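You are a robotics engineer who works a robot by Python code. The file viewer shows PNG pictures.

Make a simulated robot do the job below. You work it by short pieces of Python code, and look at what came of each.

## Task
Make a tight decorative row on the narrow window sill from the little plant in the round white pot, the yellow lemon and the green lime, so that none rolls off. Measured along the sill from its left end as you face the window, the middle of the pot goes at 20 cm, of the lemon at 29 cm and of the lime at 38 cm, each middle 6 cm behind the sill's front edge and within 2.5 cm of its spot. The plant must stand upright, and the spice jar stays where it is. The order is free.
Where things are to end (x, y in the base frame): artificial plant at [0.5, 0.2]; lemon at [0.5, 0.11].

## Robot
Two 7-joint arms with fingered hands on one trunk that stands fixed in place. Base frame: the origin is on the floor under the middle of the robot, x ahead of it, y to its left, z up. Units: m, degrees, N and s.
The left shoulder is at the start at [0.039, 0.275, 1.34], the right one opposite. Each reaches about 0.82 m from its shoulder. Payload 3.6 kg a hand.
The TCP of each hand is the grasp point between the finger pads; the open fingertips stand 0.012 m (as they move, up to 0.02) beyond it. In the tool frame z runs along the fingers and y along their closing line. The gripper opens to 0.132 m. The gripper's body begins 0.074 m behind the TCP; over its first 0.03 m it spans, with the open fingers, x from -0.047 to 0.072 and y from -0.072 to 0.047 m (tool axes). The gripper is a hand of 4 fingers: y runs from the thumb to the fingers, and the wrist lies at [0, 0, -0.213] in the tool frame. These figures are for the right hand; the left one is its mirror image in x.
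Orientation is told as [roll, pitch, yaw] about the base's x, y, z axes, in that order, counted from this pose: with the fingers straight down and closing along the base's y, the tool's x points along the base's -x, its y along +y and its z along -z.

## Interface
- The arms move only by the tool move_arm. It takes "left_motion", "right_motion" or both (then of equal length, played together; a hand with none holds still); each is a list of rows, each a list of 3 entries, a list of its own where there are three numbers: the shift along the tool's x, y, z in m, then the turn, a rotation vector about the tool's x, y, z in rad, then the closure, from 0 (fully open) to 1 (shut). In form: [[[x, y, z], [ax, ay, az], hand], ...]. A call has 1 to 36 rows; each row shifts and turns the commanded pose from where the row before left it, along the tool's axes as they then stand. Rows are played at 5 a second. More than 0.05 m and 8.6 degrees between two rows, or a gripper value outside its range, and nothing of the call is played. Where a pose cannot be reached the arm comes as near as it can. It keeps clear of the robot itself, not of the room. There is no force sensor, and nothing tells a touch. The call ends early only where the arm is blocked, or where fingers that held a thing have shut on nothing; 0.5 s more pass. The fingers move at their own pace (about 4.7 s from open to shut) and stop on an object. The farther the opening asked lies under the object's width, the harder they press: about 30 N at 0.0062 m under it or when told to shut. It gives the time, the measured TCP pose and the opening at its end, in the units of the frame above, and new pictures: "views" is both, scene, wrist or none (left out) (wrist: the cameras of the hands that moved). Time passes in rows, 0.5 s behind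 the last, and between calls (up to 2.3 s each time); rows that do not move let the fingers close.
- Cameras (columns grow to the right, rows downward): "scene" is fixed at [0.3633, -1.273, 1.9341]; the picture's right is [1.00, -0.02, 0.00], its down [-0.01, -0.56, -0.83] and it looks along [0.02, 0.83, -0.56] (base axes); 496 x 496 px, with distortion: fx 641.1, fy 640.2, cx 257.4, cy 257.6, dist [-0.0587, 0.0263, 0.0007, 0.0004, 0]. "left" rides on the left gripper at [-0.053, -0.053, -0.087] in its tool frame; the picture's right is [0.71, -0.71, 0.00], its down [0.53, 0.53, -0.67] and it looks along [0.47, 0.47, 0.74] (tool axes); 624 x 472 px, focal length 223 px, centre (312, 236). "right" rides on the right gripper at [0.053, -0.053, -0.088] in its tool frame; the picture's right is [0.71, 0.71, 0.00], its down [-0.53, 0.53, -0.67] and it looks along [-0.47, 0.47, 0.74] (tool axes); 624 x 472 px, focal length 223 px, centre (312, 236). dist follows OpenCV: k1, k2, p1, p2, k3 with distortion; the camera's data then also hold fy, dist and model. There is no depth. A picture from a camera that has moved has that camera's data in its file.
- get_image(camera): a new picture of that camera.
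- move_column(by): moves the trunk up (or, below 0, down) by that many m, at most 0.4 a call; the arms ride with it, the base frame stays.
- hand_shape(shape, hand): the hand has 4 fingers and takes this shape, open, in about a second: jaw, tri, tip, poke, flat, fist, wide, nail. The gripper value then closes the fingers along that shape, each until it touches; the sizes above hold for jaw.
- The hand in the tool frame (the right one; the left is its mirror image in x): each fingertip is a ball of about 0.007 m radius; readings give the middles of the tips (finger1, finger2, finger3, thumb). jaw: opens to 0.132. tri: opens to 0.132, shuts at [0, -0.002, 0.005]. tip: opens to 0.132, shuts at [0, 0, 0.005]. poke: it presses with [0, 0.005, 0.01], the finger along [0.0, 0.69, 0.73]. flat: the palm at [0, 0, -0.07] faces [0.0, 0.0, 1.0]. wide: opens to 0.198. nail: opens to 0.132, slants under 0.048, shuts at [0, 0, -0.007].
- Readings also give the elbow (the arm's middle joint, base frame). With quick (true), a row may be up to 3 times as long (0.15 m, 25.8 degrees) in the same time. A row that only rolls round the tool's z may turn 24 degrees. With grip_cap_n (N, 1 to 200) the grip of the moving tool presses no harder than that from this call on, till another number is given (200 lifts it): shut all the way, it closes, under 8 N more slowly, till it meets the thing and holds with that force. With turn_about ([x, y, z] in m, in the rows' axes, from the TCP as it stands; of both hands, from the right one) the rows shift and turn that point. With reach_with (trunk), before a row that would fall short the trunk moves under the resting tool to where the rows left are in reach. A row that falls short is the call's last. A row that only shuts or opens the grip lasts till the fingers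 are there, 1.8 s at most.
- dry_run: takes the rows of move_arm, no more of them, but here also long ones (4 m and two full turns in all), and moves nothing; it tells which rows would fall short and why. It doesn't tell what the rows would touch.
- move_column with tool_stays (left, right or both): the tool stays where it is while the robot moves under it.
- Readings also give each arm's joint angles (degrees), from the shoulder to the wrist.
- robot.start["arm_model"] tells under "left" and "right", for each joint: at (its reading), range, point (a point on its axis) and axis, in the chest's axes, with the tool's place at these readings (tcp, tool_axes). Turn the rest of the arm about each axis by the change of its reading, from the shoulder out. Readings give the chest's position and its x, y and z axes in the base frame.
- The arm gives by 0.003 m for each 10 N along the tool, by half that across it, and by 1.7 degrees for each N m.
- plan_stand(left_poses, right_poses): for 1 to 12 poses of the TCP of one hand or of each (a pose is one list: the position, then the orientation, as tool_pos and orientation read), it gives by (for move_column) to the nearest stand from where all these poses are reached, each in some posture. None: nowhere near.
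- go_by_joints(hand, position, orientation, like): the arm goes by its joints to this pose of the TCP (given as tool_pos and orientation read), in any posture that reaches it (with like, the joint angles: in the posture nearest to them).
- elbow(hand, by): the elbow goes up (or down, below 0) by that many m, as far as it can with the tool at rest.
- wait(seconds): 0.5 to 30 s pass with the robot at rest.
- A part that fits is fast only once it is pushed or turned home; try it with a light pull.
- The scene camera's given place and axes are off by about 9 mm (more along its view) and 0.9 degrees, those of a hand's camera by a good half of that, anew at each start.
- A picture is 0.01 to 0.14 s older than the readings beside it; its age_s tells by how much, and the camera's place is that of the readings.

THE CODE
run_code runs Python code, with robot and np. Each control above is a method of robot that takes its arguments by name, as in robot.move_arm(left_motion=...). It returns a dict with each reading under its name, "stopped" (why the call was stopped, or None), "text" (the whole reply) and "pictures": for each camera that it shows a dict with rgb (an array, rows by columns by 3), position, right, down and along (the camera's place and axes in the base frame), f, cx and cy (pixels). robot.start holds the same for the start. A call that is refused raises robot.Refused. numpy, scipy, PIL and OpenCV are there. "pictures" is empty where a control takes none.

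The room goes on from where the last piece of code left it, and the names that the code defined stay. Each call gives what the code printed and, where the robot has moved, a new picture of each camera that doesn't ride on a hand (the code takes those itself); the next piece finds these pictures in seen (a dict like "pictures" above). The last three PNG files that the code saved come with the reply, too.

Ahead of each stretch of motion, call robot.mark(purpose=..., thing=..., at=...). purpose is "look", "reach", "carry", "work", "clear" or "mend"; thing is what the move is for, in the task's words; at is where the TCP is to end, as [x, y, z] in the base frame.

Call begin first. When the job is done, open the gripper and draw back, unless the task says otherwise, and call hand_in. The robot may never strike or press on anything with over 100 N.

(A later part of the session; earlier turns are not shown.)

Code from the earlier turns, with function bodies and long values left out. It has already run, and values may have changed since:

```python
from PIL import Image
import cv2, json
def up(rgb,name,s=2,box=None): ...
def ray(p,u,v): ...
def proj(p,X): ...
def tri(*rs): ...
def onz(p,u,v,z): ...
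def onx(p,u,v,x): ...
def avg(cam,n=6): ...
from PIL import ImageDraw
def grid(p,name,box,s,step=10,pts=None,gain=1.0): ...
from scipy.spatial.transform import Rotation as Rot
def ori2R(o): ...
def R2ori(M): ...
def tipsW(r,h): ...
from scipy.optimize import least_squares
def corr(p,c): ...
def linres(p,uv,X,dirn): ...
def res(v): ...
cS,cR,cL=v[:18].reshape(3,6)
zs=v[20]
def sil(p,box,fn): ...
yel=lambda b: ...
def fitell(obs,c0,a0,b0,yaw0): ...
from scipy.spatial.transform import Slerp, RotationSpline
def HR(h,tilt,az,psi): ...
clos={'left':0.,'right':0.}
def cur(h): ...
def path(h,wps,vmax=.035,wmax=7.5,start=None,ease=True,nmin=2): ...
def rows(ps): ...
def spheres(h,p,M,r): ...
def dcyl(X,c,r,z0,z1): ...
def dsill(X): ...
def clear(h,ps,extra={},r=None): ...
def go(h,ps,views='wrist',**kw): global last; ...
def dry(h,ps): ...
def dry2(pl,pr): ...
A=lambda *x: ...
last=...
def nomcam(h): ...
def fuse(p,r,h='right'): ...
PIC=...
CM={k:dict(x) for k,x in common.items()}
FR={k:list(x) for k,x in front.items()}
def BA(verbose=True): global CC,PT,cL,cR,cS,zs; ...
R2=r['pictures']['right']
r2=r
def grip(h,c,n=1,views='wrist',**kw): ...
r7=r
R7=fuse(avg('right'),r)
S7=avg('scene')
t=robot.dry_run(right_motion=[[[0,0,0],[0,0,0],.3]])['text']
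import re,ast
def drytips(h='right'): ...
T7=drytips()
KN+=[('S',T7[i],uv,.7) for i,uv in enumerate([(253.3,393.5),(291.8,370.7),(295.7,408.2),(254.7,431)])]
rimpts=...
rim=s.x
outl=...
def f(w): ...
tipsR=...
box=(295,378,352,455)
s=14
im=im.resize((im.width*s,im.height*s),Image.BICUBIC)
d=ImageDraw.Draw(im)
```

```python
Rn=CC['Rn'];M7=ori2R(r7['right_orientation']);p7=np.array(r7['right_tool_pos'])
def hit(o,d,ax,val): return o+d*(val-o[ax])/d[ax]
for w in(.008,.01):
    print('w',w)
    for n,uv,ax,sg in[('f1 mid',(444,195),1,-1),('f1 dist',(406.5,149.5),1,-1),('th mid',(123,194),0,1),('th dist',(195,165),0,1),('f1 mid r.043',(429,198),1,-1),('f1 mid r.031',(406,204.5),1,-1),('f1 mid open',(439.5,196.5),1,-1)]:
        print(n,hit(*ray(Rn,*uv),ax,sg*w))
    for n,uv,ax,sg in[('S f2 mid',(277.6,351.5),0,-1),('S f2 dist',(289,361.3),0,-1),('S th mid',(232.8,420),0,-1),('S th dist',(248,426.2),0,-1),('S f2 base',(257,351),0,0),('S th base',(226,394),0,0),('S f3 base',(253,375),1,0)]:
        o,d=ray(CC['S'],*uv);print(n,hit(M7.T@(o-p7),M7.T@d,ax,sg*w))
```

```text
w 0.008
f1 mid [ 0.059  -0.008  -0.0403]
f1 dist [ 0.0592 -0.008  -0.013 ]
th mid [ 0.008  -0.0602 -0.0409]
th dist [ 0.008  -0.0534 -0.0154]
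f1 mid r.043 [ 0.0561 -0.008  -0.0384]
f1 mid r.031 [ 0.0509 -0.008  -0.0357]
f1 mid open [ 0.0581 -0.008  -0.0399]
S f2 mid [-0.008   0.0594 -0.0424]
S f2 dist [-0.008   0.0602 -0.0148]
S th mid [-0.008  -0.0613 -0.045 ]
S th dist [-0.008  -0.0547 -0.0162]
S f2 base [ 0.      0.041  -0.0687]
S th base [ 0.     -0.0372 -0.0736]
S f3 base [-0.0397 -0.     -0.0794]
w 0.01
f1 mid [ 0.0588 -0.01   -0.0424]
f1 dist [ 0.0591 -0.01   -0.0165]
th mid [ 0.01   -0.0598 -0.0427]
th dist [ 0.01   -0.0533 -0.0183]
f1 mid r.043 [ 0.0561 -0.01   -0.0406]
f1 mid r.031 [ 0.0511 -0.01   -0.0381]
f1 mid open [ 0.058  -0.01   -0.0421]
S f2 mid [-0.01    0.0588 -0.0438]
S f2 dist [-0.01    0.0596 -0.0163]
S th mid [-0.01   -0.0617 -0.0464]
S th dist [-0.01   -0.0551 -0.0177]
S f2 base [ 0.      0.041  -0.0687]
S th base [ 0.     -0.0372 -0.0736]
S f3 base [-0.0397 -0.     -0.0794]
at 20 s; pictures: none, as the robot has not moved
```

```python
leaves=np.array([(-.026,-.030,.081),(-.03,-.028,.068),(-.012,-.032,.074),(0,-.024,.086),(-.006,-.031,.109),(-.005,-.024,.117),(-.013,.033,.103),(-.017,.030,.092),(-.028,-.005,.10),(-.026,-.018,.081),(-.021,-.01,.09),(-.022,.005,.095),(-.017,-.008,.118),
 (.015,.007,.115),(.022,.01,.105),(.024,.005,.093),(.018,0,.08),(0,-.01,.15),(-.003,.012,.14),(-.01,.017,.133),(-.01,.025,.125),(0,.032,.118),(-.005,.024,.069)])
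prof=np.array([(.021,0),(.0295,.008),(.0325,.015),(.0337,.023),(.032,.033),(.028,.0425),(0,.0425)])
def dpot(X):
    q=np.c_[np.hypot(X[:,0],X[:,1]),X[:,2]];d=[]
    for a,b in zip(prof[:-1],prof[1:]):
        t=np.clip((q-a)@(b-a)/((b-a)@(b-a)),0,1);d.append(np.linalg.norm(q-a-t[:,None]*(b-a),axis=1))
    return np.min(d,0)
DIRS=[(1,0),(0,1),(-1,0),(0,-1)]
def hand(p,M,rs):
    out=[]
    for (a,b),r in zip(DIRS,rs):
        rm=np.interp(r,[.031,.043,.052,.062,.073],[.051,.056,.059,.06,.058]);rd=np.interp(r,[.031,.052,.073],[.042,.059,.069])
        pl=np.array([(.034,-.079,.0105),(rm,-.041,.009),(rd,-.014,.008),(r,.005,.007)])
        for i in range(3):
            for t in np.linspace(0,1,7):
                q=pl[i]*(1-t)+pl[i+1]*t;out.append((a*q[0],b*q[0],q[1],q[2]))
    for an in np.radians(np.arange(0,360,15)):
        for z,rr in((-.078,.028),(-.09,.027),(-.11,.023)): out.append((rr*np.cos(an),rr*np.sin(an),z,.008))
    o=np.array(out);return p+o[:,:3]@M.T,o[:,3]
def contacts(p,M):
    rs=[];ts=[];rg=np.arange(.073,.01,-.0002)
    for a,b in DIRS:
        X=p+np.c_[a*rg,b*rg,0*rg+.005]@M.T;i=np.argmax(dpot(X)<.007);rs.append(rg[i]);ts.append(X[i])
    return np.array(rs),np.array(ts)
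def grasp(th,az,u0,lat,hl=.010):
    M=HR('right',th,az,az);u=-A(np.cos(np.radians(az)),np.sin(np.radians(az)),0);w=np.cross([0,0,1],u)
    p=u*u0+w*lat+A(0,0,.025)-M[:,2]*.005
    for i in range(5):
        rs,ts=contacts(p,M);p[2]+=hl-ts[:,2].min()
    X,rr=hand(p,M,rs);D=np.linalg.norm(X[:,None]-leaves[None],axis=2)-rr[:,None]
    return p,M,rs,ts,D.min(),D.min(0).argmin()
for th,u0 in((34,-.012),(38,-.004),(38,-.008),(42,-.004)):
    for az in(150,165,180,195,210,225,240,255):
        best=max([(grasp(th,az,u0,lat)[4],lat) for lat in(-.003,0,.003)])
        g=grasp(th,az,u0,best[1]);print(th,u0,az,'lat',best[1],'leaf %.4f #%d (lat0 %.4f)'%(g[4],g[5],grasp(th,az,u0,0)[4]),'r',g[2],'h',g[3][:,2])
```

```text
34 -0.012 150 lat 0.003 leaf -0.0040 #2 (lat0 -0.0048) r [0.0302 0.0434 0.0486 0.0336] h [0.0113 0.0404 0.0425 0.01  ]
34 -0.012 165 lat 0 leaf -0.0019 #6 (lat0 -0.0019) r [0.0316 0.0464 0.0464 0.0316] h [0.01   0.0408 0.0408 0.01  ]
34 -0.012 180 lat 0.003 leaf -0.0022 #7 (lat0 -0.0042) r [0.0302 0.0434 0.0486 0.0336] h [0.0113 0.0404 0.0425 0.01  ]
34 -0.012 195 lat 0.003 leaf -0.0009 #7 (lat0 -0.0025) r [0.0302 0.0434 0.0486 0.0336] h [0.0113 0.0404 0.0425 0.01  ]
34 -0.012 210 lat 0 leaf 0.0025 #7 (lat0 0.0025) r [0.0316 0.0464 0.0464 0.0316] h [0.01   0.0408 0.0408 0.01  ]
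34 -0.012 225 lat 0 leaf 0.0033 #4 (lat0 0.0033) r [0.0316 0.0464 0.0464 0.0316] h [0.01   0.0408 0.0408 0.01  ]
34 -0.012 240 lat 0.003 leaf 0.0008 #4 (lat0 -0.0007) r [0.0302 0.0434 0.0486 0.0336] h [0.0113 0.0404 0.0425 0.01  ]
34 -0.012 255 lat 0.003 leaf -0.0028 #4 (lat0 -0.0032) r [0.0302 0.0434 0.0486 0.0336] h [0.0113 0.0404 0.0425 0.01  ]
38 -0.004 150 lat 0 leaf -0.0046 #2 (lat0 -0.0046) r [0.0392 0.041  0.041  0.0392] h [0.01   0.0449 0.0449 0.01  ]
38 -0.004 165 lat 0.003 leaf -0.0046 #6 (lat0 -0.0056) r [0.0376 0.0382 0.0426 0.0416] h [0.0117 0.0447 0.0467 0.01  ]
38 -0.004 180 lat 0.003 leaf -0.0018 #6 (lat0 -0.0036) r [0.0376 0.0382 0.0426 0.0416] h [0.0117 0.0447 0.0467 0.01  ]
38 -0.004 195 lat 0.003 leaf -0.0037 #7 (lat0 -0.0057) r [0.0376 0.0382 0.0426 0.0416] h [0.0117 0.0447 0.0467 0.01  ]
38 -0.004 210 lat 0.003 leaf -0.0017 #4 (lat0 -0.0022) r [0.0376 0.0382 0.0426 0.0416] h [0.0117 0.0447 0.0467 0.01  ]
38 -0.004 225 lat 0 leaf 0.0007 #4 (lat0 0.0007) r [0.0392 0.041  0.041  0.0392] h [0.01   0.0449 0.0449 0.01  ]
38 -0.004 240 lat 0.003 leaf -0.0018 #4 (lat0 -0.0030) r [0.0376 0.0382 0.0426 0.0416] h [0.0117 0.0447 0.0467 0.01  ]
38 -0.004 255 lat 0.003 leaf -0.0047 #4 (lat0 -0.0052) r [0.0376 0.0382 0.0426 0.0416] h [0.0117 0.0447 0.0467 0.01  ]
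38 -0.008 150 lat 0 leaf -0.0037 #0 (lat0 -0.0037) r [0.036  0.0434 0.0434 0.036 ] h [0.01   0.0446 0.0446 0.01  ]
38 -0.008 165 lat 0.003 leaf -0.0018 #2 (lat0 -0.0022) r [0.0344 0.0404 0.0452 0.0382] h [0.0117 0.0442 0.0463 0.01  ]
38 -0.008 180 lat 0.003 leaf -0.0024 #7 (lat0 -0.0049) r [0.0344 0.0404 0.0452 0.0382] h [0.0117 0.0442 0.0463 0.01  ]
38 -0.008 195 lat 0.003 leaf -0.0024 #7 (lat0 -0.0043) r [0.0344 0.0404 0.0452 0.0382] h [0.0117 0.0442 0.0463 0.01  ]
38 -0.008 210 lat 0.003 leaf 0.0017 #4 (lat0 0.0003) r [0.0344 0.0404 0.0452 0.0382] h [0.0117 0.0442 0.0463 0.01  ]
38 -0.008 225 lat 0 leaf 0.0035 #4 (lat0 0.0035) r [0.036  0.0434 0.0434 0.036 ] h [0.01   0.0446 0.0446 0.01  ]
38 -0.008 240 lat 0.003 leaf 0.0020 #4 (lat0 0.0006) r [0.0344 0.0404 0.0452 0.0382] h [0.0117 0.0442 0.0463 0.01  ]
38 -0.008 255 lat 0.003 leaf -0.0014 #4 (lat0 -0.0020) r [0.0344 0.0404 0.0452 0.0382] h [0.0117 0.0442 0.0463 0.01  ]
42 -0.004 150 lat -0.003 leaf -0.0054 #6 (lat0 -0.0056) r [0.0426 0.0398 0.0368 0.0384] h [0.01   0.049  0.0476 0.012 ]
42 -0.004 165 lat 0.003 leaf -0.0023 #6 (lat0 -0.0034) r [0.0384 0.0368 0.0398 0.0426] h [0.012  0.0476 0.049  0.01  ]
42 -0.004 180 lat 0.003 leaf -0.0020 #7 (lat0 -0.0045) r [0.0384 0.0368 0.0398 0.0426] h [0.012  0.0476 0.049  0.01  ]
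42 -0.004 195 lat 0.003 leaf -0.0027 #7 (lat0 -0.0048) r [0.0384 0.0368 0.0398 0.0426] h [0.012  0.0476 0.049  0.01  ]
42 -0.004 210 lat 0.003 leaf 0.0007 #7 (lat0 -0.0008) r [0.0384 0.0368 0.0398 0.0426] h [0.012  0.0476 0.049  0.01  ]
42 -0.004 225 lat 0 leaf 0.0039 #4 (lat0 0.0039) r [0.04   0.0396 0.0396 0.04  ] h [0.01   0.0477 0.0477 0.01  ]
42 -0.004 240 lat 0.003 leaf 0.0034 #4 (lat0 0.0016) r [0.0384 0.0368 0.0398 0.0426] h [0.012  0.0476 0.049  0.01  ]
42 -0.004 255 lat 0.003 leaf 0.0002 #4 (lat0 -0.0004) r [0.0384 0.0368 0.0398 0.0426] h [0.012  0.0476 0.049  0.01  ]
at 20 s; pictures: none, as the robot has not moved
```

```python
base=A(.4735,-.604,zs)
AZ=223
pg,Mg,rs,ts,dl,_=grasp(37,AZ,-.006,0,.0105);print(pg,rs,ts,dl)
back=A(np.cos(np.radians(AZ)),np.sin(np.radians(AZ)),0)
r2c=lambda r:1-(r-.007)/.066
def fine(ps,base):
    out=[]
    for (p0,M0,c0),(p1,M1,c1) in zip(ps[:-1],ps[1:]):
        m=[]
        for t in(.25,.5,.75,1):
            M=Slerp([0,1],Rot.from_matrix([M0,M1]))(t).as_matrix();r=.007+.066*(1-(c0+(c1-c0)*t))
            X,rr=hand(p0+(p1-p0)*t-base,M,[r]*4)
            m.append([(np.linalg.norm(X[:,None]-leaves[None],axis=2)-rr[:,None]).min(),(dpot(X)-rr).min(),(X[:,2]-rr).min()])
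        out.append(np.min(m,0))
    return np.array(out)
mid=base+pg+back*.05+A(0,0,.03)
ps=path('right',[(base+pg+back*.072+A(0,0,.055),HR('right',37,AZ-6,AZ-6),.24),(mid,Mg,.22)],vmax=.02)
print(len(ps));print(fine(ps,base))
dry('right',ps)
for az1 in (230,238,245):
    M1=HR('right',37,az1,az1);d1=A(.502,.199,zs)+Rot.from_euler('z',az1-AZ,degrees=True).apply(pg)
    dry('right',[ps[0],ps[-1],(base+pg,Mg,0),(A(.45,-.56,1.2),Mg,0),(A(.45,-.3,1.24),Mg,0),(A(.455,-.05,1.24),M1,0),(A(.48,.15,1.2),M1,0),(d1+A(0,0,.04),M1,0),(d1,M1,0)])
```

```text
[-0.0066 -0.0061  0.0305] [0.0376 0.0422 0.0422 0.0376] [[-0.038   0.0009  0.0105]
 [-0.0073  0.034   0.0445]
 [ 0.0334 -0.0097  0.0445]
 [-0.0018 -0.038   0.0105]] 0.000697507908250395
11
[[0.0414 0.1019 0.1026]
 [0.0396 0.0991 0.0987]
 [0.0386 0.0951 0.0915]
 [0.0364 0.0905 0.0818]
 [0.0309 0.0809 0.0713]
 [0.0245 0.0708 0.0601]
 [0.0202 0.0596 0.0477]
 [0.0183 0.0471 0.0355]
 [0.019  0.0398 0.0282]
 [0.0181 0.0364 0.0246]]
every row is in reach
right fingertips at the last pose, as now bent (base frame): [[0.386, -0.635, 1.115], [0.429, -0.595, 1.16], [0.479, -0.649, 1.16], [0.436, -0.689, 1.116]]
every row is in reach
right fingertips at the last pose, as now bent (base frame): [[0.453, 0.196, 1.087], [0.491, 0.241, 1.131], [0.547, 0.193, 1.131], [0.51, 0.149, 1.087]]
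every row is in reach
right fingertips at the last pose, as now bent (base frame): [[0.454, 0.189, 1.087], [0.485, 0.239, 1.131], [0.548, 0.2, 1.132], [0.517, 0.15, 1.087]]
every row is in reach
right fingertips at the last pose, as now bent (base frame): [[0.456, 0.183, 1.087], [0.481, 0.236, 1.131], [0.547, 0.205, 1.132], [0.523, 0.152, 1.087]]
at 20 s; pictures: scene
```

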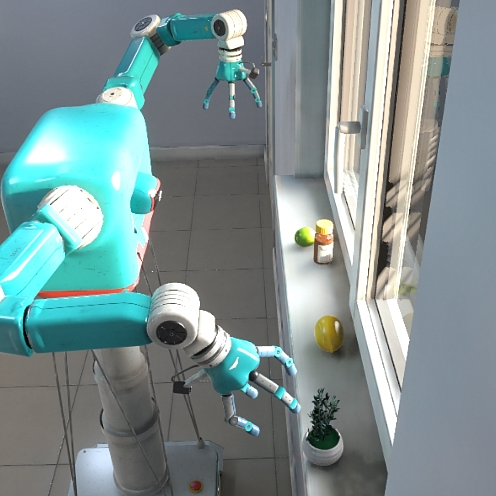

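```python
robot.mark(purpose='reach',thing='little plant in the round white pot',at=(base+pg).round(4).tolist())
r=go('right',ps);r8=r
R8=fuse(avg('right'),r);S8=avg('scene')
ring=[base+A(.0249*np.cos(a),.0249*np.sin(a),.0425) for a in np.arange(0,6.28,.3)]
grid(corr(R8,cR),'a.png',(0,0,624,472),2,40,pts=tipsW(r,'right')+ring)
grid(corr(R8,cR),'b.png',(220,160,390,400),5,10,pts=list(base+leaves)+ring,gain=1.4)
grid(corr(S8,cS),'c.png',(220,360,390,496),6,10,pts=tipsW(r,'right'))
```

```text
stopped None t 21.9 {'tool_pos': [0.4302, -0.6426, 1.1416], 'orientation': [28.1, -25.4, -8.4], 'finger_gap': 0.1015, 'fingertips': [[0.058, 0.0005, 0.0051], [0.0001, 0.0581, 0.0067], [-0.057, -0.0008, 0.0044], [-0.0009, -0.0578, 0.0042]], 'joint angles': [92.9, 97.9, -128.3, 63.0, -13.3, 62.1, 42.6], 'elbow': [0.1147, -0.5717, 1.412]} aim [ 0.4303 -0.6442  1.1416] [ 28.0506 -25.1853  -8.3879] [0.0017, -0.0001, 1.3131]
at 22 s; pictures: scene, a.png, b.png, c.png
```

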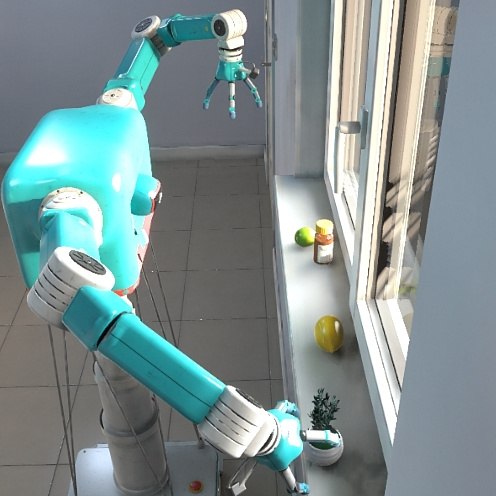

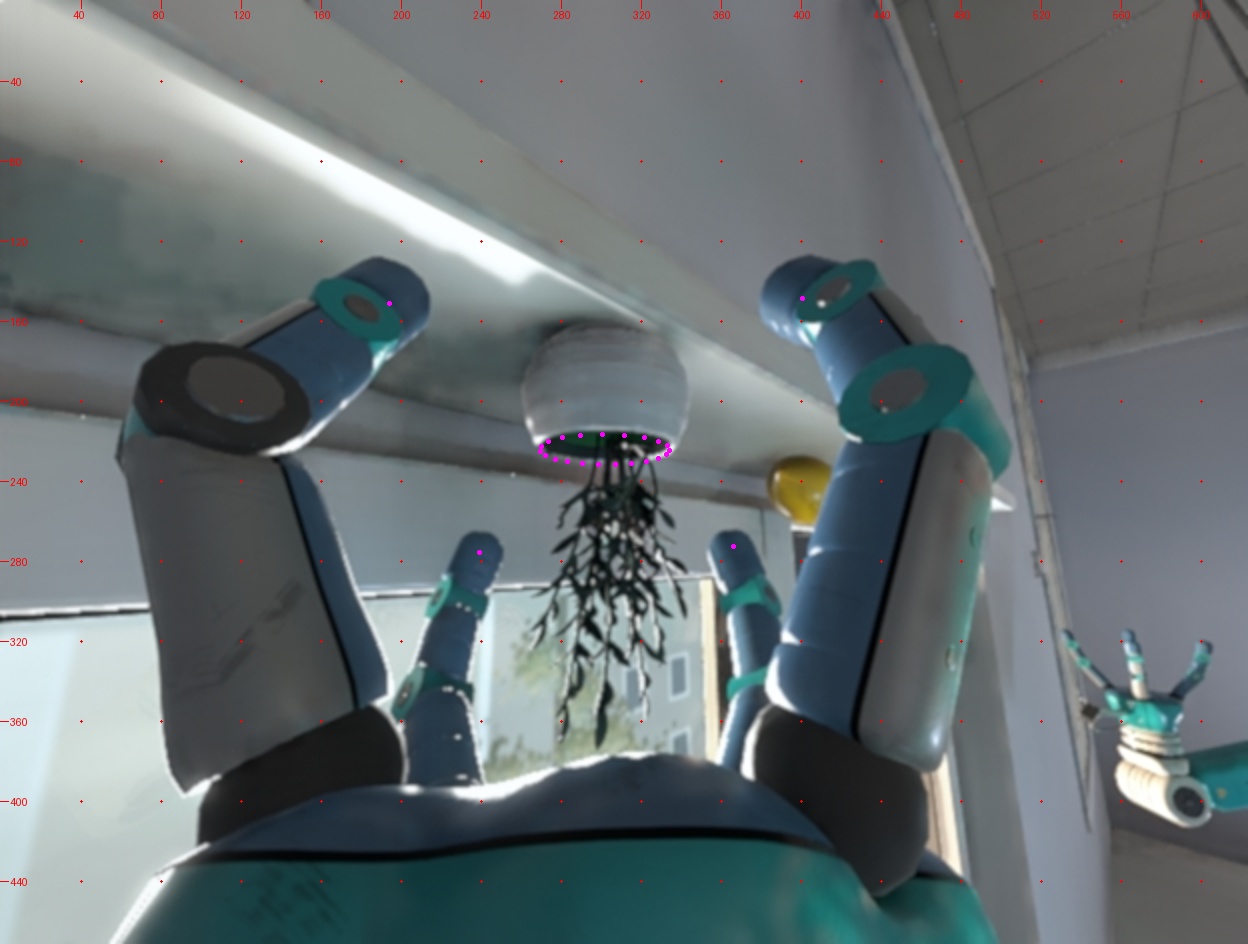

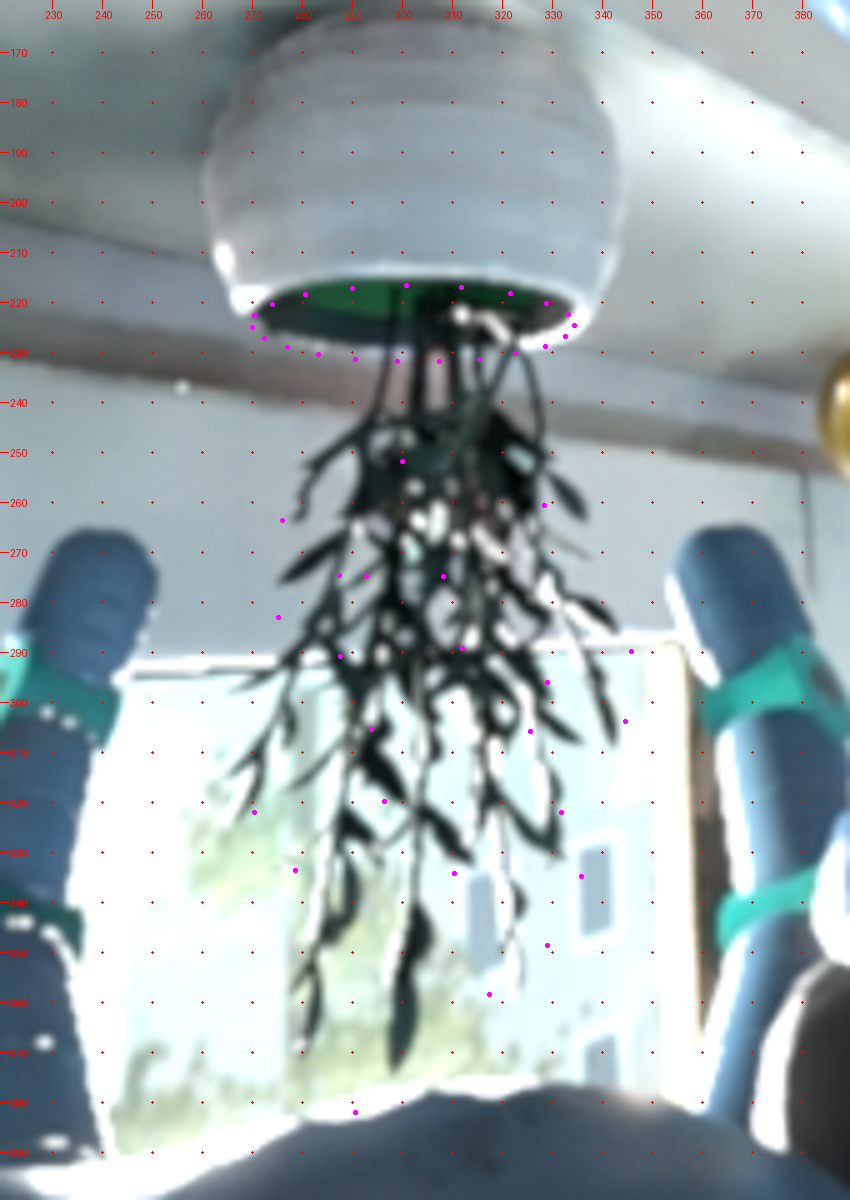

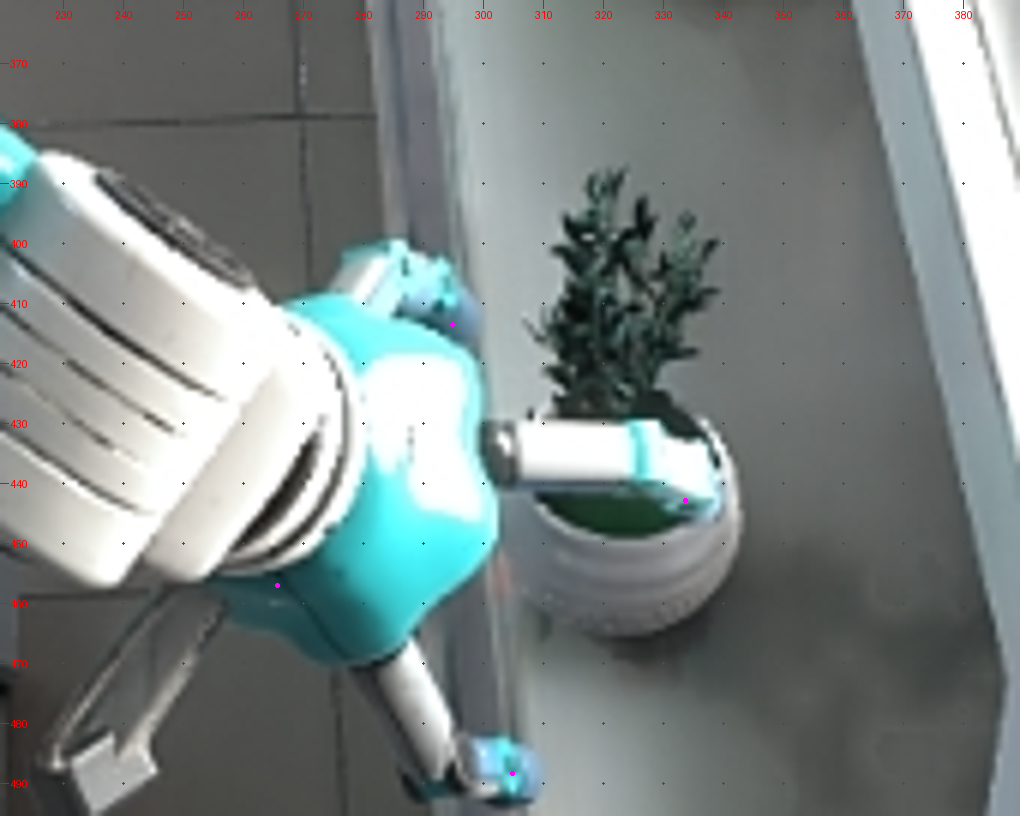

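```python
T8=drytips();print(T8,np.array(tipsW(r8,'right')))
TL8=drytips('left');print(TL8,np.array(tipsW(r8,'left')))
grid(corr(R8,cR),'a.png',(520,300,624,380),10,10,pts=TL8)
grid(R8,'b.png',(250,145,355,240),10,10,gain=1.5)
grid(corr(R8,cR),'c.png',(160,110,440,310),4,10,pts=T8)
```

```text
[[ 0.381 -0.634  1.113]
 [ 0.429 -0.589  1.162]
 [ 0.483 -0.649  1.162]
 [ 0.437 -0.694  1.113]] [[ 0.3806 -0.6324  1.1129]
 [ 0.429  -0.5874  1.1609]
 [ 0.4831 -0.649   1.1622]
 [ 0.437  -0.6931  1.114 ]]
[[0.402 0.391 1.297]
 [0.329 0.464 1.297]
 [0.256 0.391 1.297]
 [0.329 0.318 1.297]] [[0.4026 0.3911 1.296 ]
 [0.3294 0.4643 1.2964]
 [0.2563 0.3917 1.2964]
 [0.3296 0.3177 1.2961]]
at 22 s; pictures: scene, a.png, b.png, c.png
```

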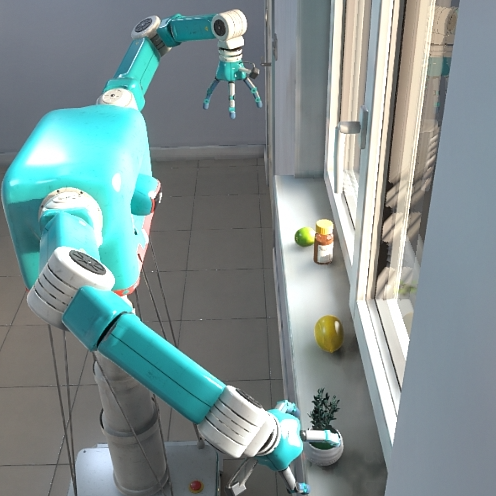

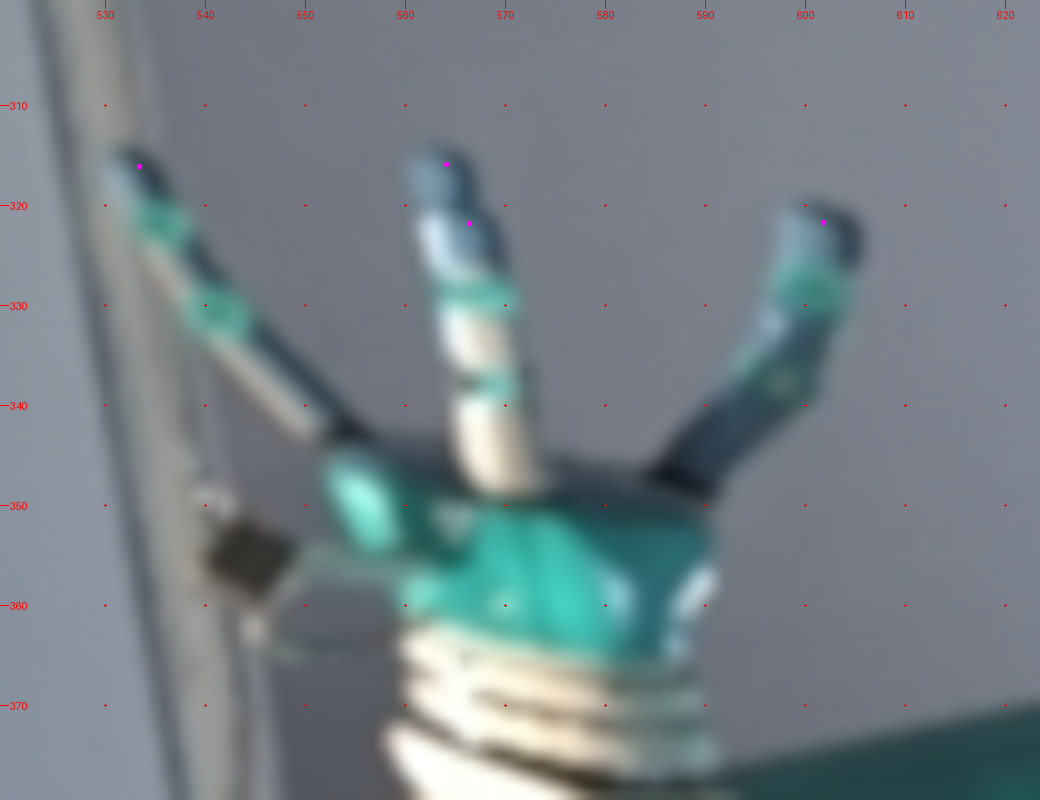

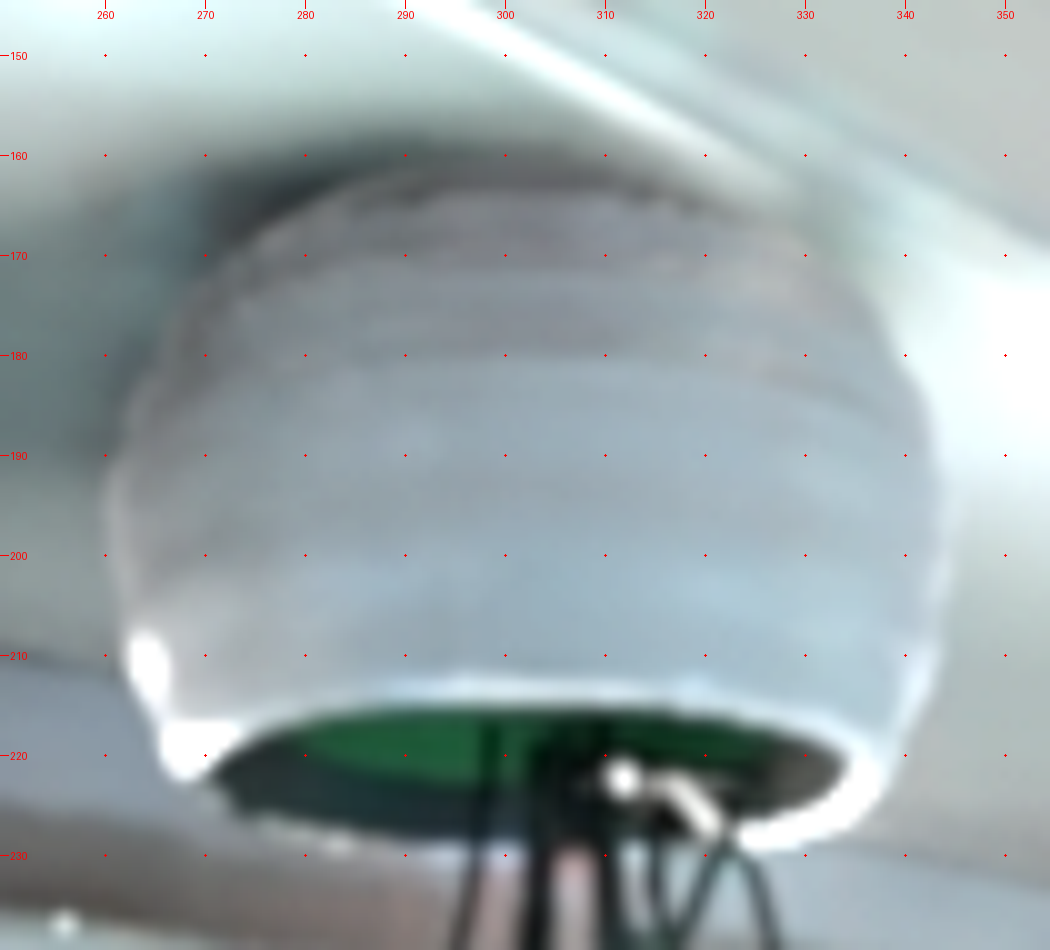

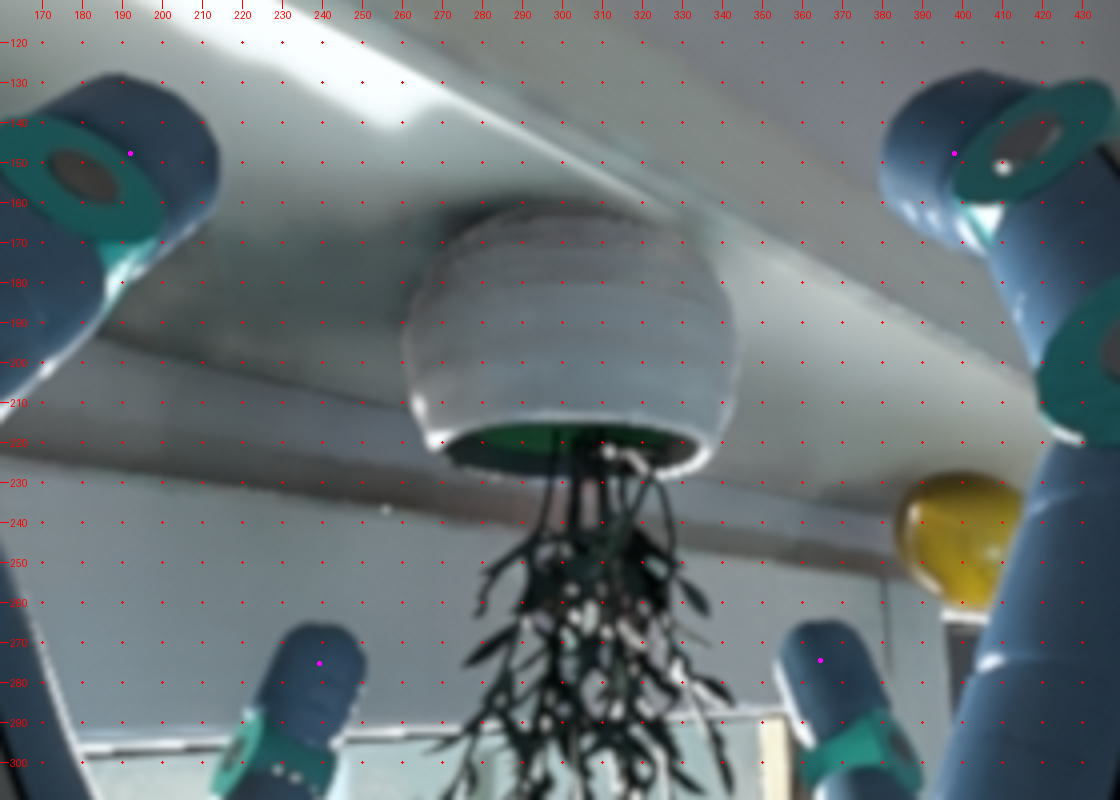

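```python
PIC['R8']=(R8,1,1)
KN+=[('R8',TL8[0],(533,316.6),1),('R8',TL8[1],(563.6,316.3),1),('R8',TL8[2],(601.6,322.4),1)]
CM['rim']['R8']=(302.4,222.6)
FR['R8']=[(240,117.5),(320,154),(380,186)]
BA()
rimpts['R8']=[(271,221.5),(277,217.5),(290,215.3),(305,215),(320,216),(331,218.7),(334.3,222),(329,226),(285,228),(275,226)]
def f(w):
    an=np.linspace(0,6.283,720);X=np.c_[w[0]+w[3]*np.cos(an),w[1]+w[3]*np.sin(an),0*an+w[2]];out=[]
    for c in rimpts:
        Q=np.array([proj(CC[c],x) for x in X[::6]],np.float32)
        out+=[cv2.pointPolygonTest(Q,(float(u),float(v_)),True) for u,v_ in rimpts[c]]
    return out
s=least_squares(f,rim,x_scale=.01,diff_step=1e-4);print('rim inner',s.x,np.std(s.fun));rim=s.x
# profile: the envelope of the outline rays in (radius,height)
o8=[(302,159),(290,160.5),(280,165),(273,171),(267,178),(262,187),(260,195),(261,204),(263,213),(265.5,219),(315,161),(325,166),(333,172),(338,178),(342,185),(344.3,195),(344,207),(341,215),(338,222)]
for uv in o8:
    o,d=ray(CC['R8'],*uv);t=(rim[:2]-o[:2])@d[:2]/(d[:2]@d[:2]);X=o+t*d;rr=np.linalg.norm(X[:2]-rim[:2])
    sl=-d[2]/np.linalg.norm(d[:2])
    print(uv,'r %.4f z %.4f'%(rr,X[2]),['%.4f'%(X[2]+sl*np.sqrt(q*q-rr*rr)) for q in(.018,.021,.024,.027,.03) if q>rr])
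```

```text
[-0.0001 -0.0018 -0.0101 -0.0138 -0.0059  0.0153] [ 0.0046 -0.0018  0.0022 -0.0026  0.013   0.0043] front,z,yaw [ 0.4434  1.0809 -0.0003] [0.0013 0.0016 0.0033]
lemon [ 0.5146 -0.3374  1.1079] [0.0013 0.0013 0.0015]
lime [ 0.5023 -0.1688  1.1025] [0.0014 0.0012 0.0016]
cap [ 0.5352 -0.0488  1.1812] [0.0021 0.0046 0.0037]
limestem [ 0.4794 -0.1839  1.1085] [0.0014 0.0011 0.0021]
estop [ 0.1769 -0.0512  0.2444] [0.0034 0.0044 0.0085]
ball [0.1854 0.1079 0.2432] [0.0036 0.006  0.0097]
ball2 [ 0.1268 -0.1615  0.2464] [0.0047 0.0038 0.0161]
corner [0.444 0.397 1.078] [0.0014 0.0023 0.0019]
lemtip [ 0.5158 -0.3809  1.0984] [0.0014 0.0013 0.0016]
rim [ 0.4739 -0.6033  1.1215] [0.0013 0.0014 0.0013]
outliers [('kS', -2.3), ('frR8', -2.4)]
rim inner [ 0.4742 -0.6035  1.122   0.0244] 0.7122602043451183
(302, 159) r 0.0000 z 1.0667 ['1.0770', '1.0787', '1.0805', '1.0822', '1.0839']
(290, 160.5) r 0.0099 z 1.0685 ['1.0770', '1.0790', '1.0809', '1.0827', '1.0845']
(280, 165) r 0.0180 z 1.0734 ['1.0741', '1.0793', '1.0820', '1.0843', '1.0864']
(273, 171) r 0.0234 z 1.0795 ['1.0821', '1.0863', '1.0889']
(267, 178) r 0.0279 z 1.0862 ['1.0913']
(262, 187) r 0.0315 z 1.0943 []
(260, 195) r 0.0327 z 1.1011 []
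(261, 204) r 0.0317 z 1.1082 []
(263, 213) r 0.0300 z 1.1151 []
(265.5, 219) r 0.0280 z 1.1196 ['1.1225']
(315, 161) r 0.0108 z 1.0687 ['1.0768', '1.0788', '1.0808', '1.0826', '1.0844']
(325, 166) r 0.0190 z 1.0738 ['1.0786', '1.0817', '1.0841', '1.0862']
(333, 172) r 0.0253 z 1.0798 ['1.0845', '1.0879']
(338, 178) r 0.0292 z 1.0855 ['1.0888']
(342, 185) r 0.0322 z 1.0919 []
(344.3, 195) r 0.0337 z 1.1005 []
(344, 207) r 0.0331 z 1.1102 []
(341, 215) r 0.0306 z 1.1163 []
(338, 222) r 0.0282 z 1.1217 ['1.1243']
at 22 s; pictures: none, as the robot has not moved
```

```python
zs=1.080;base=A(.474,-.6035,zs)
prof=np.array([(.021,0),(.0285,.007),(.0318,.013),(.0333,.021),(.0324,.029),(.0303,.036),(.0275,.042),(0,.042)])
t8=[(265,315),(266,325),(265.5,298),(275,276),(278,264),(277.5,318),(279,371),(298,373),(323,358),(332,331),(343,308),(343,286),(336,308),(337,264),(337,271),(314,332)]
t7=tipsR+[(292,220),(306,250),(342,212),(340,214)]
new=[]
for b in t8:
    c=[]
    for a in t7:
        X,e=tri(ray(CC['R7'],*a),ray(CC['R8'],*b));u,v_=proj(CC['S'],X)
        if e[0]<.0011 and np.linalg.norm((X-base)[:2])<.045:
            dark=S7['rgb'][int(round(v_))-1:int(round(v_))+2,int(round(u))-1:int(round(u))+2].mean(2).min()
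            if dark<110: c.append((a,(X-base).round(3).tolist()));new.append(X-base)
    print(b,c)
leaves=np.vstack([leaves[[0,1,2,8,9,10,11,12,13,14,15,16]],new])
for th,u0 in((37,-.006),(35,-.006),(35,-.008),(35,-.010),(33,-.010)):
    g=grasp(th,AZ,u0,0,.0105);print(th,u0,'leaf %.4f'%g[4],leaves[g[5]],'r',g[2],'h',g[3][:,2])
```

```text
(265, 315) [((273, 216), [-0.001, -0.032, 0.107])]
(266, 325) [((281, 226), [0.007, -0.026, 0.115])]
(265.5, 298) []
(275, 276) []
(278, 264) [((271, 176), [-0.015, -0.033, 0.076])]
(277.5, 318) [((292, 220), [0.006, -0.017, 0.111])]
(279, 371) [((297.5, 262), [0.012, -0.011, 0.148])]
(298, 373) [((292.5, 254), [-0.012, -0.014, 0.143])]
(323, 358) [((322.5, 251), [-0.009, 0.011, 0.14])]
(332, 331) [((339, 234), [-0.005, 0.026, 0.125])]
(343, 308) []
(343, 286) [((344, 193), [-0.014, 0.03, 0.091])]
(336, 308) [((342, 212), [-0.009, 0.028, 0.107]), ((340, 214), [-0.009, 0.027, 0.108])]
(337, 264) [((335, 174), [-0.015, 0.022, 0.074])]
(337, 271) []
(314, 332) []
37 -0.006 leaf -0.0007 [-0.0011 -0.0323  0.1074] r [0.0378 0.0414 0.0414 0.0378] h [0.0105 0.0442 0.0442 0.0105]
35 -0.006 leaf -0.0027 [-0.0011 -0.0323  0.1074] r [0.0374 0.0418 0.0418 0.0374] h [0.0105 0.0426 0.0426 0.0105]
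35 -0.008 leaf -0.0008 [-0.0011 -0.0323  0.1074] r [0.0358 0.0432 0.0432 0.0358] h [0.0105 0.0425 0.0425 0.0105]
35 -0.01 leaf 0.0010 [-0.0011 -0.0323  0.1074] r [0.034  0.0442 0.0442 0.034 ] h [0.0105 0.0422 0.0422 0.0105]
33 -0.01 leaf -0.0011 [-0.0011 -0.0323  0.1074] r [0.0336 0.0448 0.0448 0.0336] h [0.0105 0.0407 0.0407 0.0105]
at 22 s; pictures: none, as the robot has not moved
```

```python
pg,Mg,rs,ts,dl,_=grasp(36,AZ,-.009,0,.0105);print(pg,rs,ts,dl)
def truepose(h='right'):
    "mean of the reading and the pose given by the dry run's fingertips"
    p,M=cur(h);q=(drytips(h)-np.array(last[h+'_fingertips'])@M.T).mean(0);return .3*p+.7*q,M,clos[h]
s0=truepose();print(s0[0],cur('right')[0])
ps=path('right',[(base+pg+back*.016+A(0,0,.0125),Mg,r2c(.055)),(base+pg+A(0,0,.0045),Mg,r2c(.048))],vmax=.011,start=s0)
F=fine(ps,base);print(F)
if F.min()>0:
    r=go('right',ps);r9=r
    R9=fuse(avg('right'),r);S9=avg('scene')
    ring=[base+A(.0244*np.cos(a),.0244*np.sin(a),.042) for a in np.arange(0,6.28,.3)]
    grid(corr(R9,cR),'a.png',(130,100,480,400),4,20,pts=tipsW(r,'right')+ring)
    grid(corr(S9,cS),'c.png',(250,370,380,496),8,10,pts=tipsW(r,'right'))
    print(drytips()-base)
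```

```text
[-0.0087 -0.0081  0.0291] [0.035  0.0434 0.0434 0.035 ] [[-0.0381 -0.0017  0.0105]
 [-0.0094  0.0332  0.0431]
 [ 0.0325 -0.0116  0.0431]
 [-0.0043 -0.0379  0.0105]] 0.0007740018482067668
[ 0.4303 -0.6433  1.1416] [ 0.4302 -0.6426  1.1416]
[[ 0.0152  0.0358  0.024 ]
 [ 0.0141  0.0316  0.021 ]
 [ 0.0124  0.0257  0.0167]
 [ 0.009   0.0196  0.0119]
 [ 0.0055  0.0146  0.0075]
 [ 0.0019  0.0097  0.0049]
 [-0.0003  0.0073  0.0033]
 [-0.0016  0.0064  0.0026]]
at 22 s; pictures: scene
```

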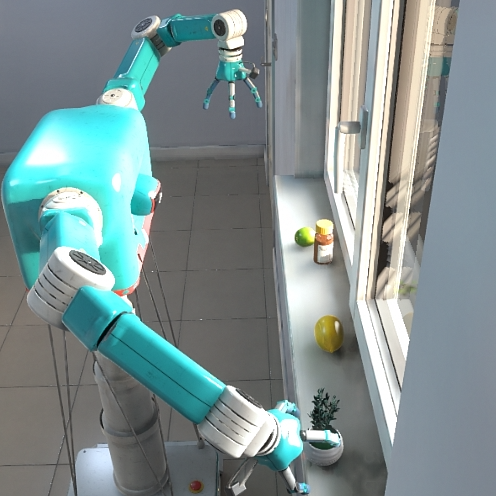

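```python
ps=path('right',[(base+pg+back*.018+A(0,0,.0125),Mg,r2c(.055)),(base+pg+back*.0035+A(0,0,.0045),Mg,r2c(.048))],vmax=.011,start=s0)
F=fine(ps,base);print(F.min(0))
if F.min()>0:
    r=go('right',ps);r9=r
    R9=fuse(avg('right'),r);S9=avg('scene')
    ring=[base+A(.0244*np.cos(a),.0244*np.sin(a),.042) for a in np.arange(0,6.28,.3)]
    grid(corr(R9,cR),'a.png',(130,100,480,400),4,20,pts=tipsW(r,'right')+ring)
    grid(corr(S9,cS),'c.png',(250,370,380,496),8,10,pts=tipsW(r,'right'))
    print(drytips()-base)
```

```text
[0.0005 0.0052 0.0026]
stopped None t 24.0 {'tool_pos': [0.4631, -0.6131, 1.1125], 'orientation': [27.5, -24.9, -8.1], 'finger_gap': 0.082, 'fingertips': [[0.0465, -0.0007, 0.0052], [0.0004, 0.0468, 0.0056], [-0.0466, -0.0001, 0.0047], [0.0005, -0.0476, 0.0063]], 'joint angles': [89.8, 92.5, -127.4, 64.8, -11.2, 55.6, 44.0], 'elbow': [0.1438, -0.5639, 1.4057]} aim [ 0.4627 -0.614   1.1136] [ 27.1915 -24.5588  -8.0266] [0.0015, -0.0001, 1.3131]
[[-0.051  -0.0025  0.01  ]
 [-0.012   0.0335  0.049 ]
 [ 0.033  -0.0155  0.05  ]
 [-0.005  -0.0525  0.009 ]]
at 24 s; pictures: scene, a.png, c.png
```

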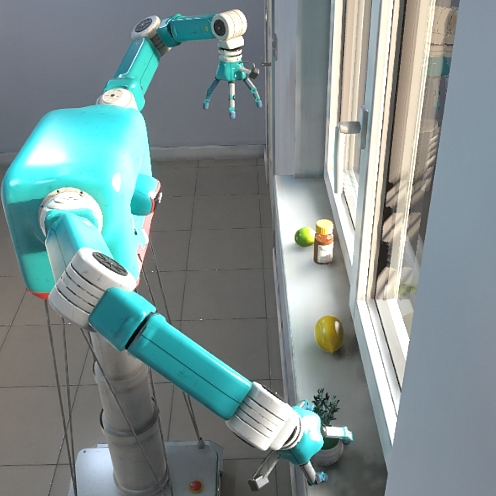

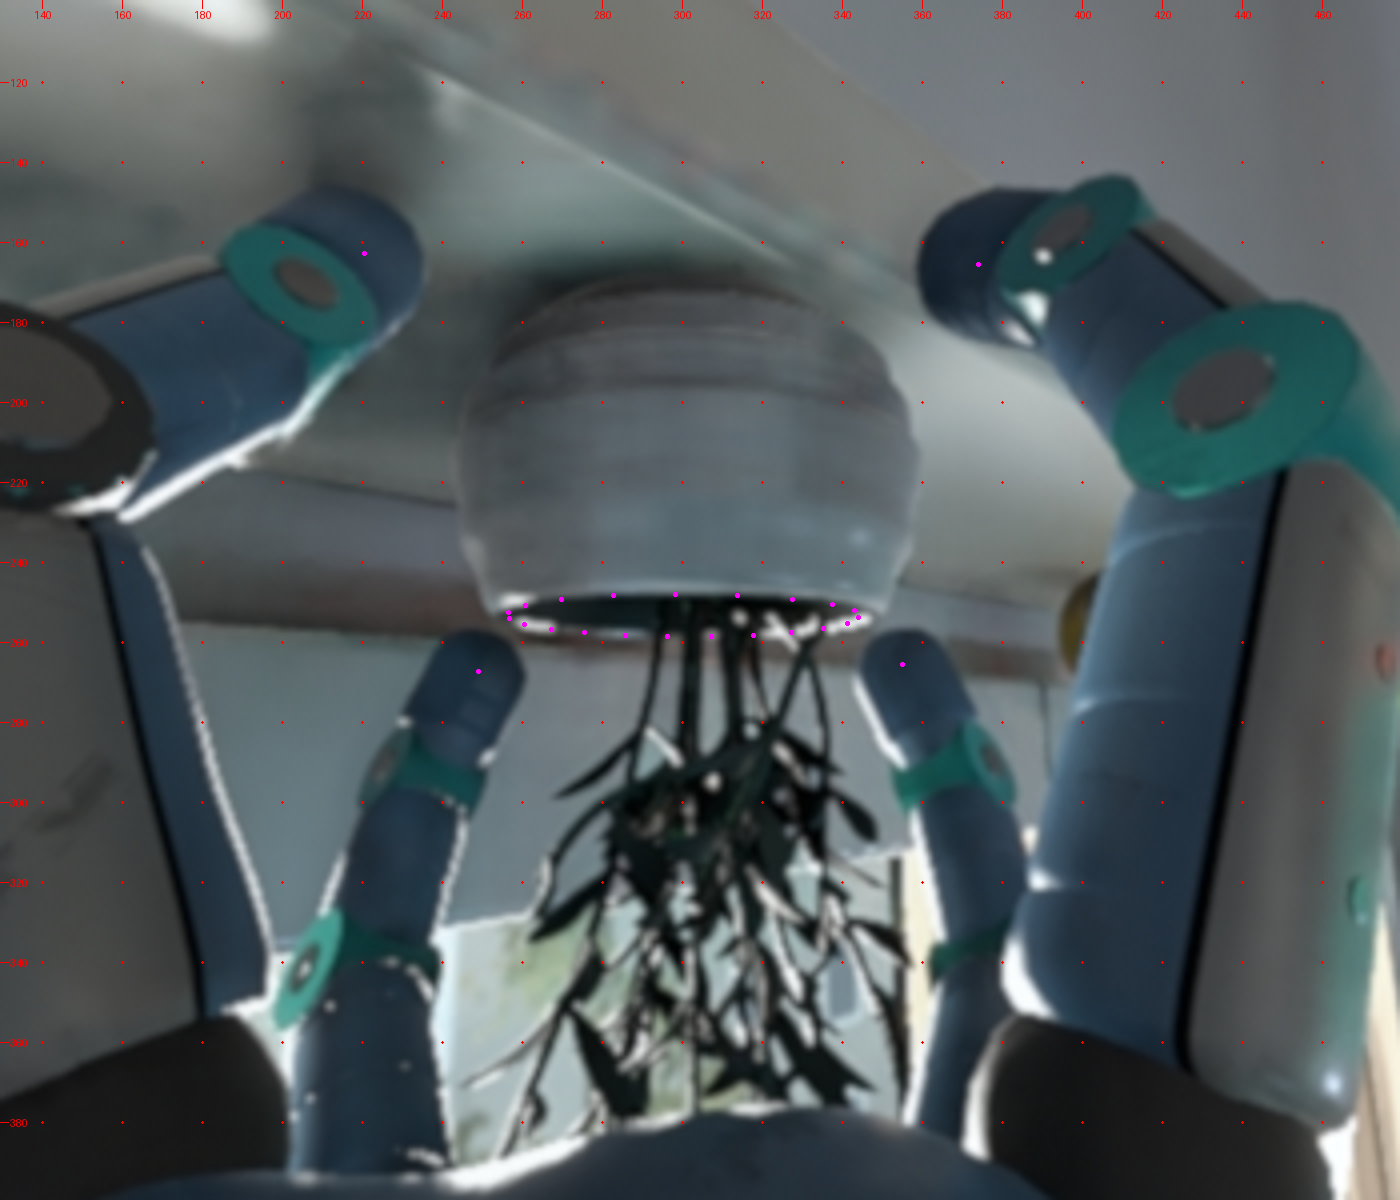

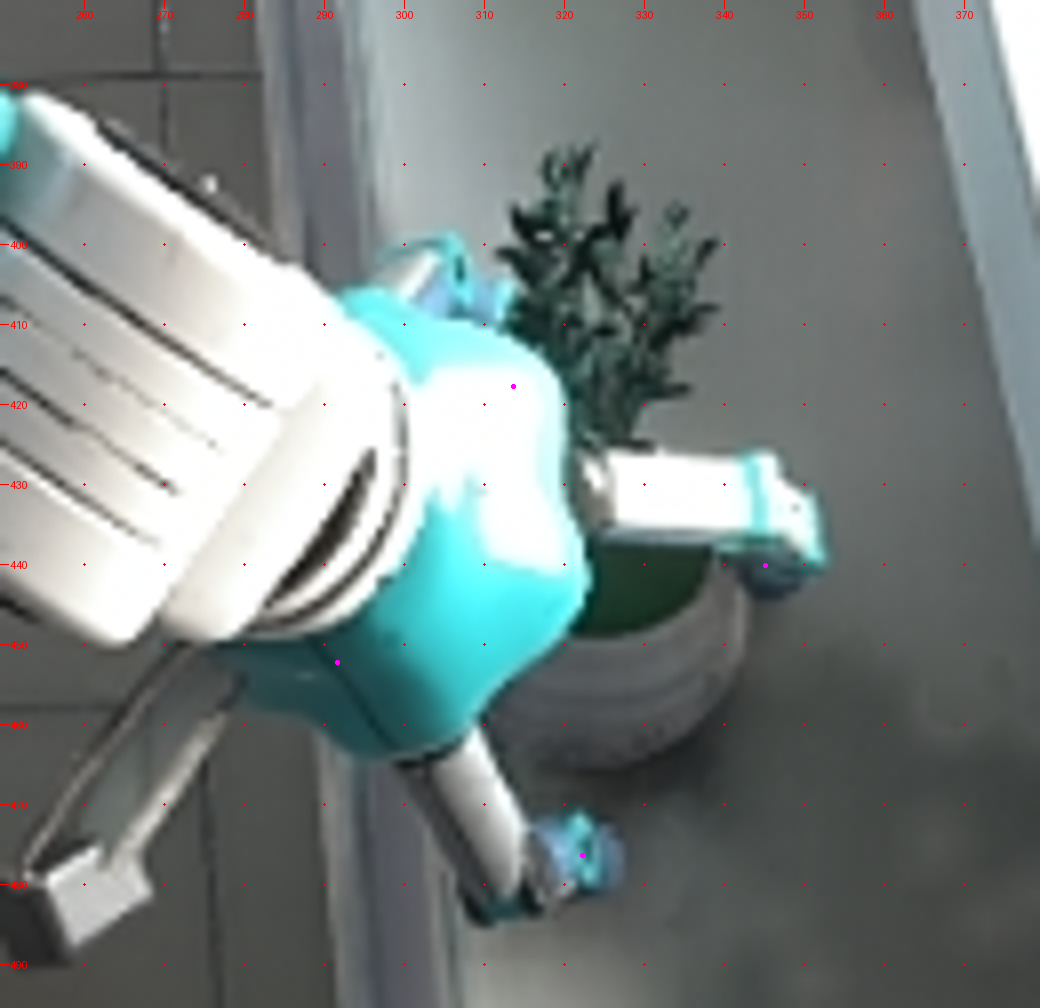

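```python
p,M=cur('right')
ps=[(p,M,0)]+[(p-back*f+A(0,0,dz),M,c) for f,dz,c in((.002,-.002,r2c(.045)),(.0035,-.0037,r2c(.043)),(.004,-.0047,r2c(.0405)),(.004,-.0047,1.))]
r=go('right',ps,grip_cap_n=10);r10=r
R10=fuse(avg('right'),r);S10=avg('scene')
grid(corr(R10,cR),'a.png',(130,100,480,400),4,20,pts=tipsW(r,'right')+ring)
grid(corr(S10,cS),'c.png',(250,370,380,496),8,10,pts=tipsW(r,'right'))
print(drytips()-base)
```

```text
stopped None t 25.2 {'tool_pos': [0.4662, -0.6117, 1.1106], 'orientation': [27.4, -24.3, -8.2], 'finger_gap': 0.0601, 'fingertips': [[0.0335, -0.0002, 0.0044], [-0.0009, 0.0393, 0.005], [-0.0381, -0.0008, 0.0047], [-0.0004, -0.032, 0.004]], 'joint angles': [89.3, 91.7, -127.3, 64.3, -10.9, 55.6, 44.3], 'elbow': [0.1464, -0.563, 1.4014]} aim [ 0.466  -0.6104  1.1078] [ 27.5 -24.9  -8.1] [0.0013, 0.0002, 1.3131]
[[-0.036  -0.0025  0.012 ]
 [-0.008   0.0295  0.041 ]
 [ 0.028  -0.0115  0.041 ]
 [-0.004  -0.0365  0.012 ]]
at 25 s; pictures: scene, a.png, c.png
```

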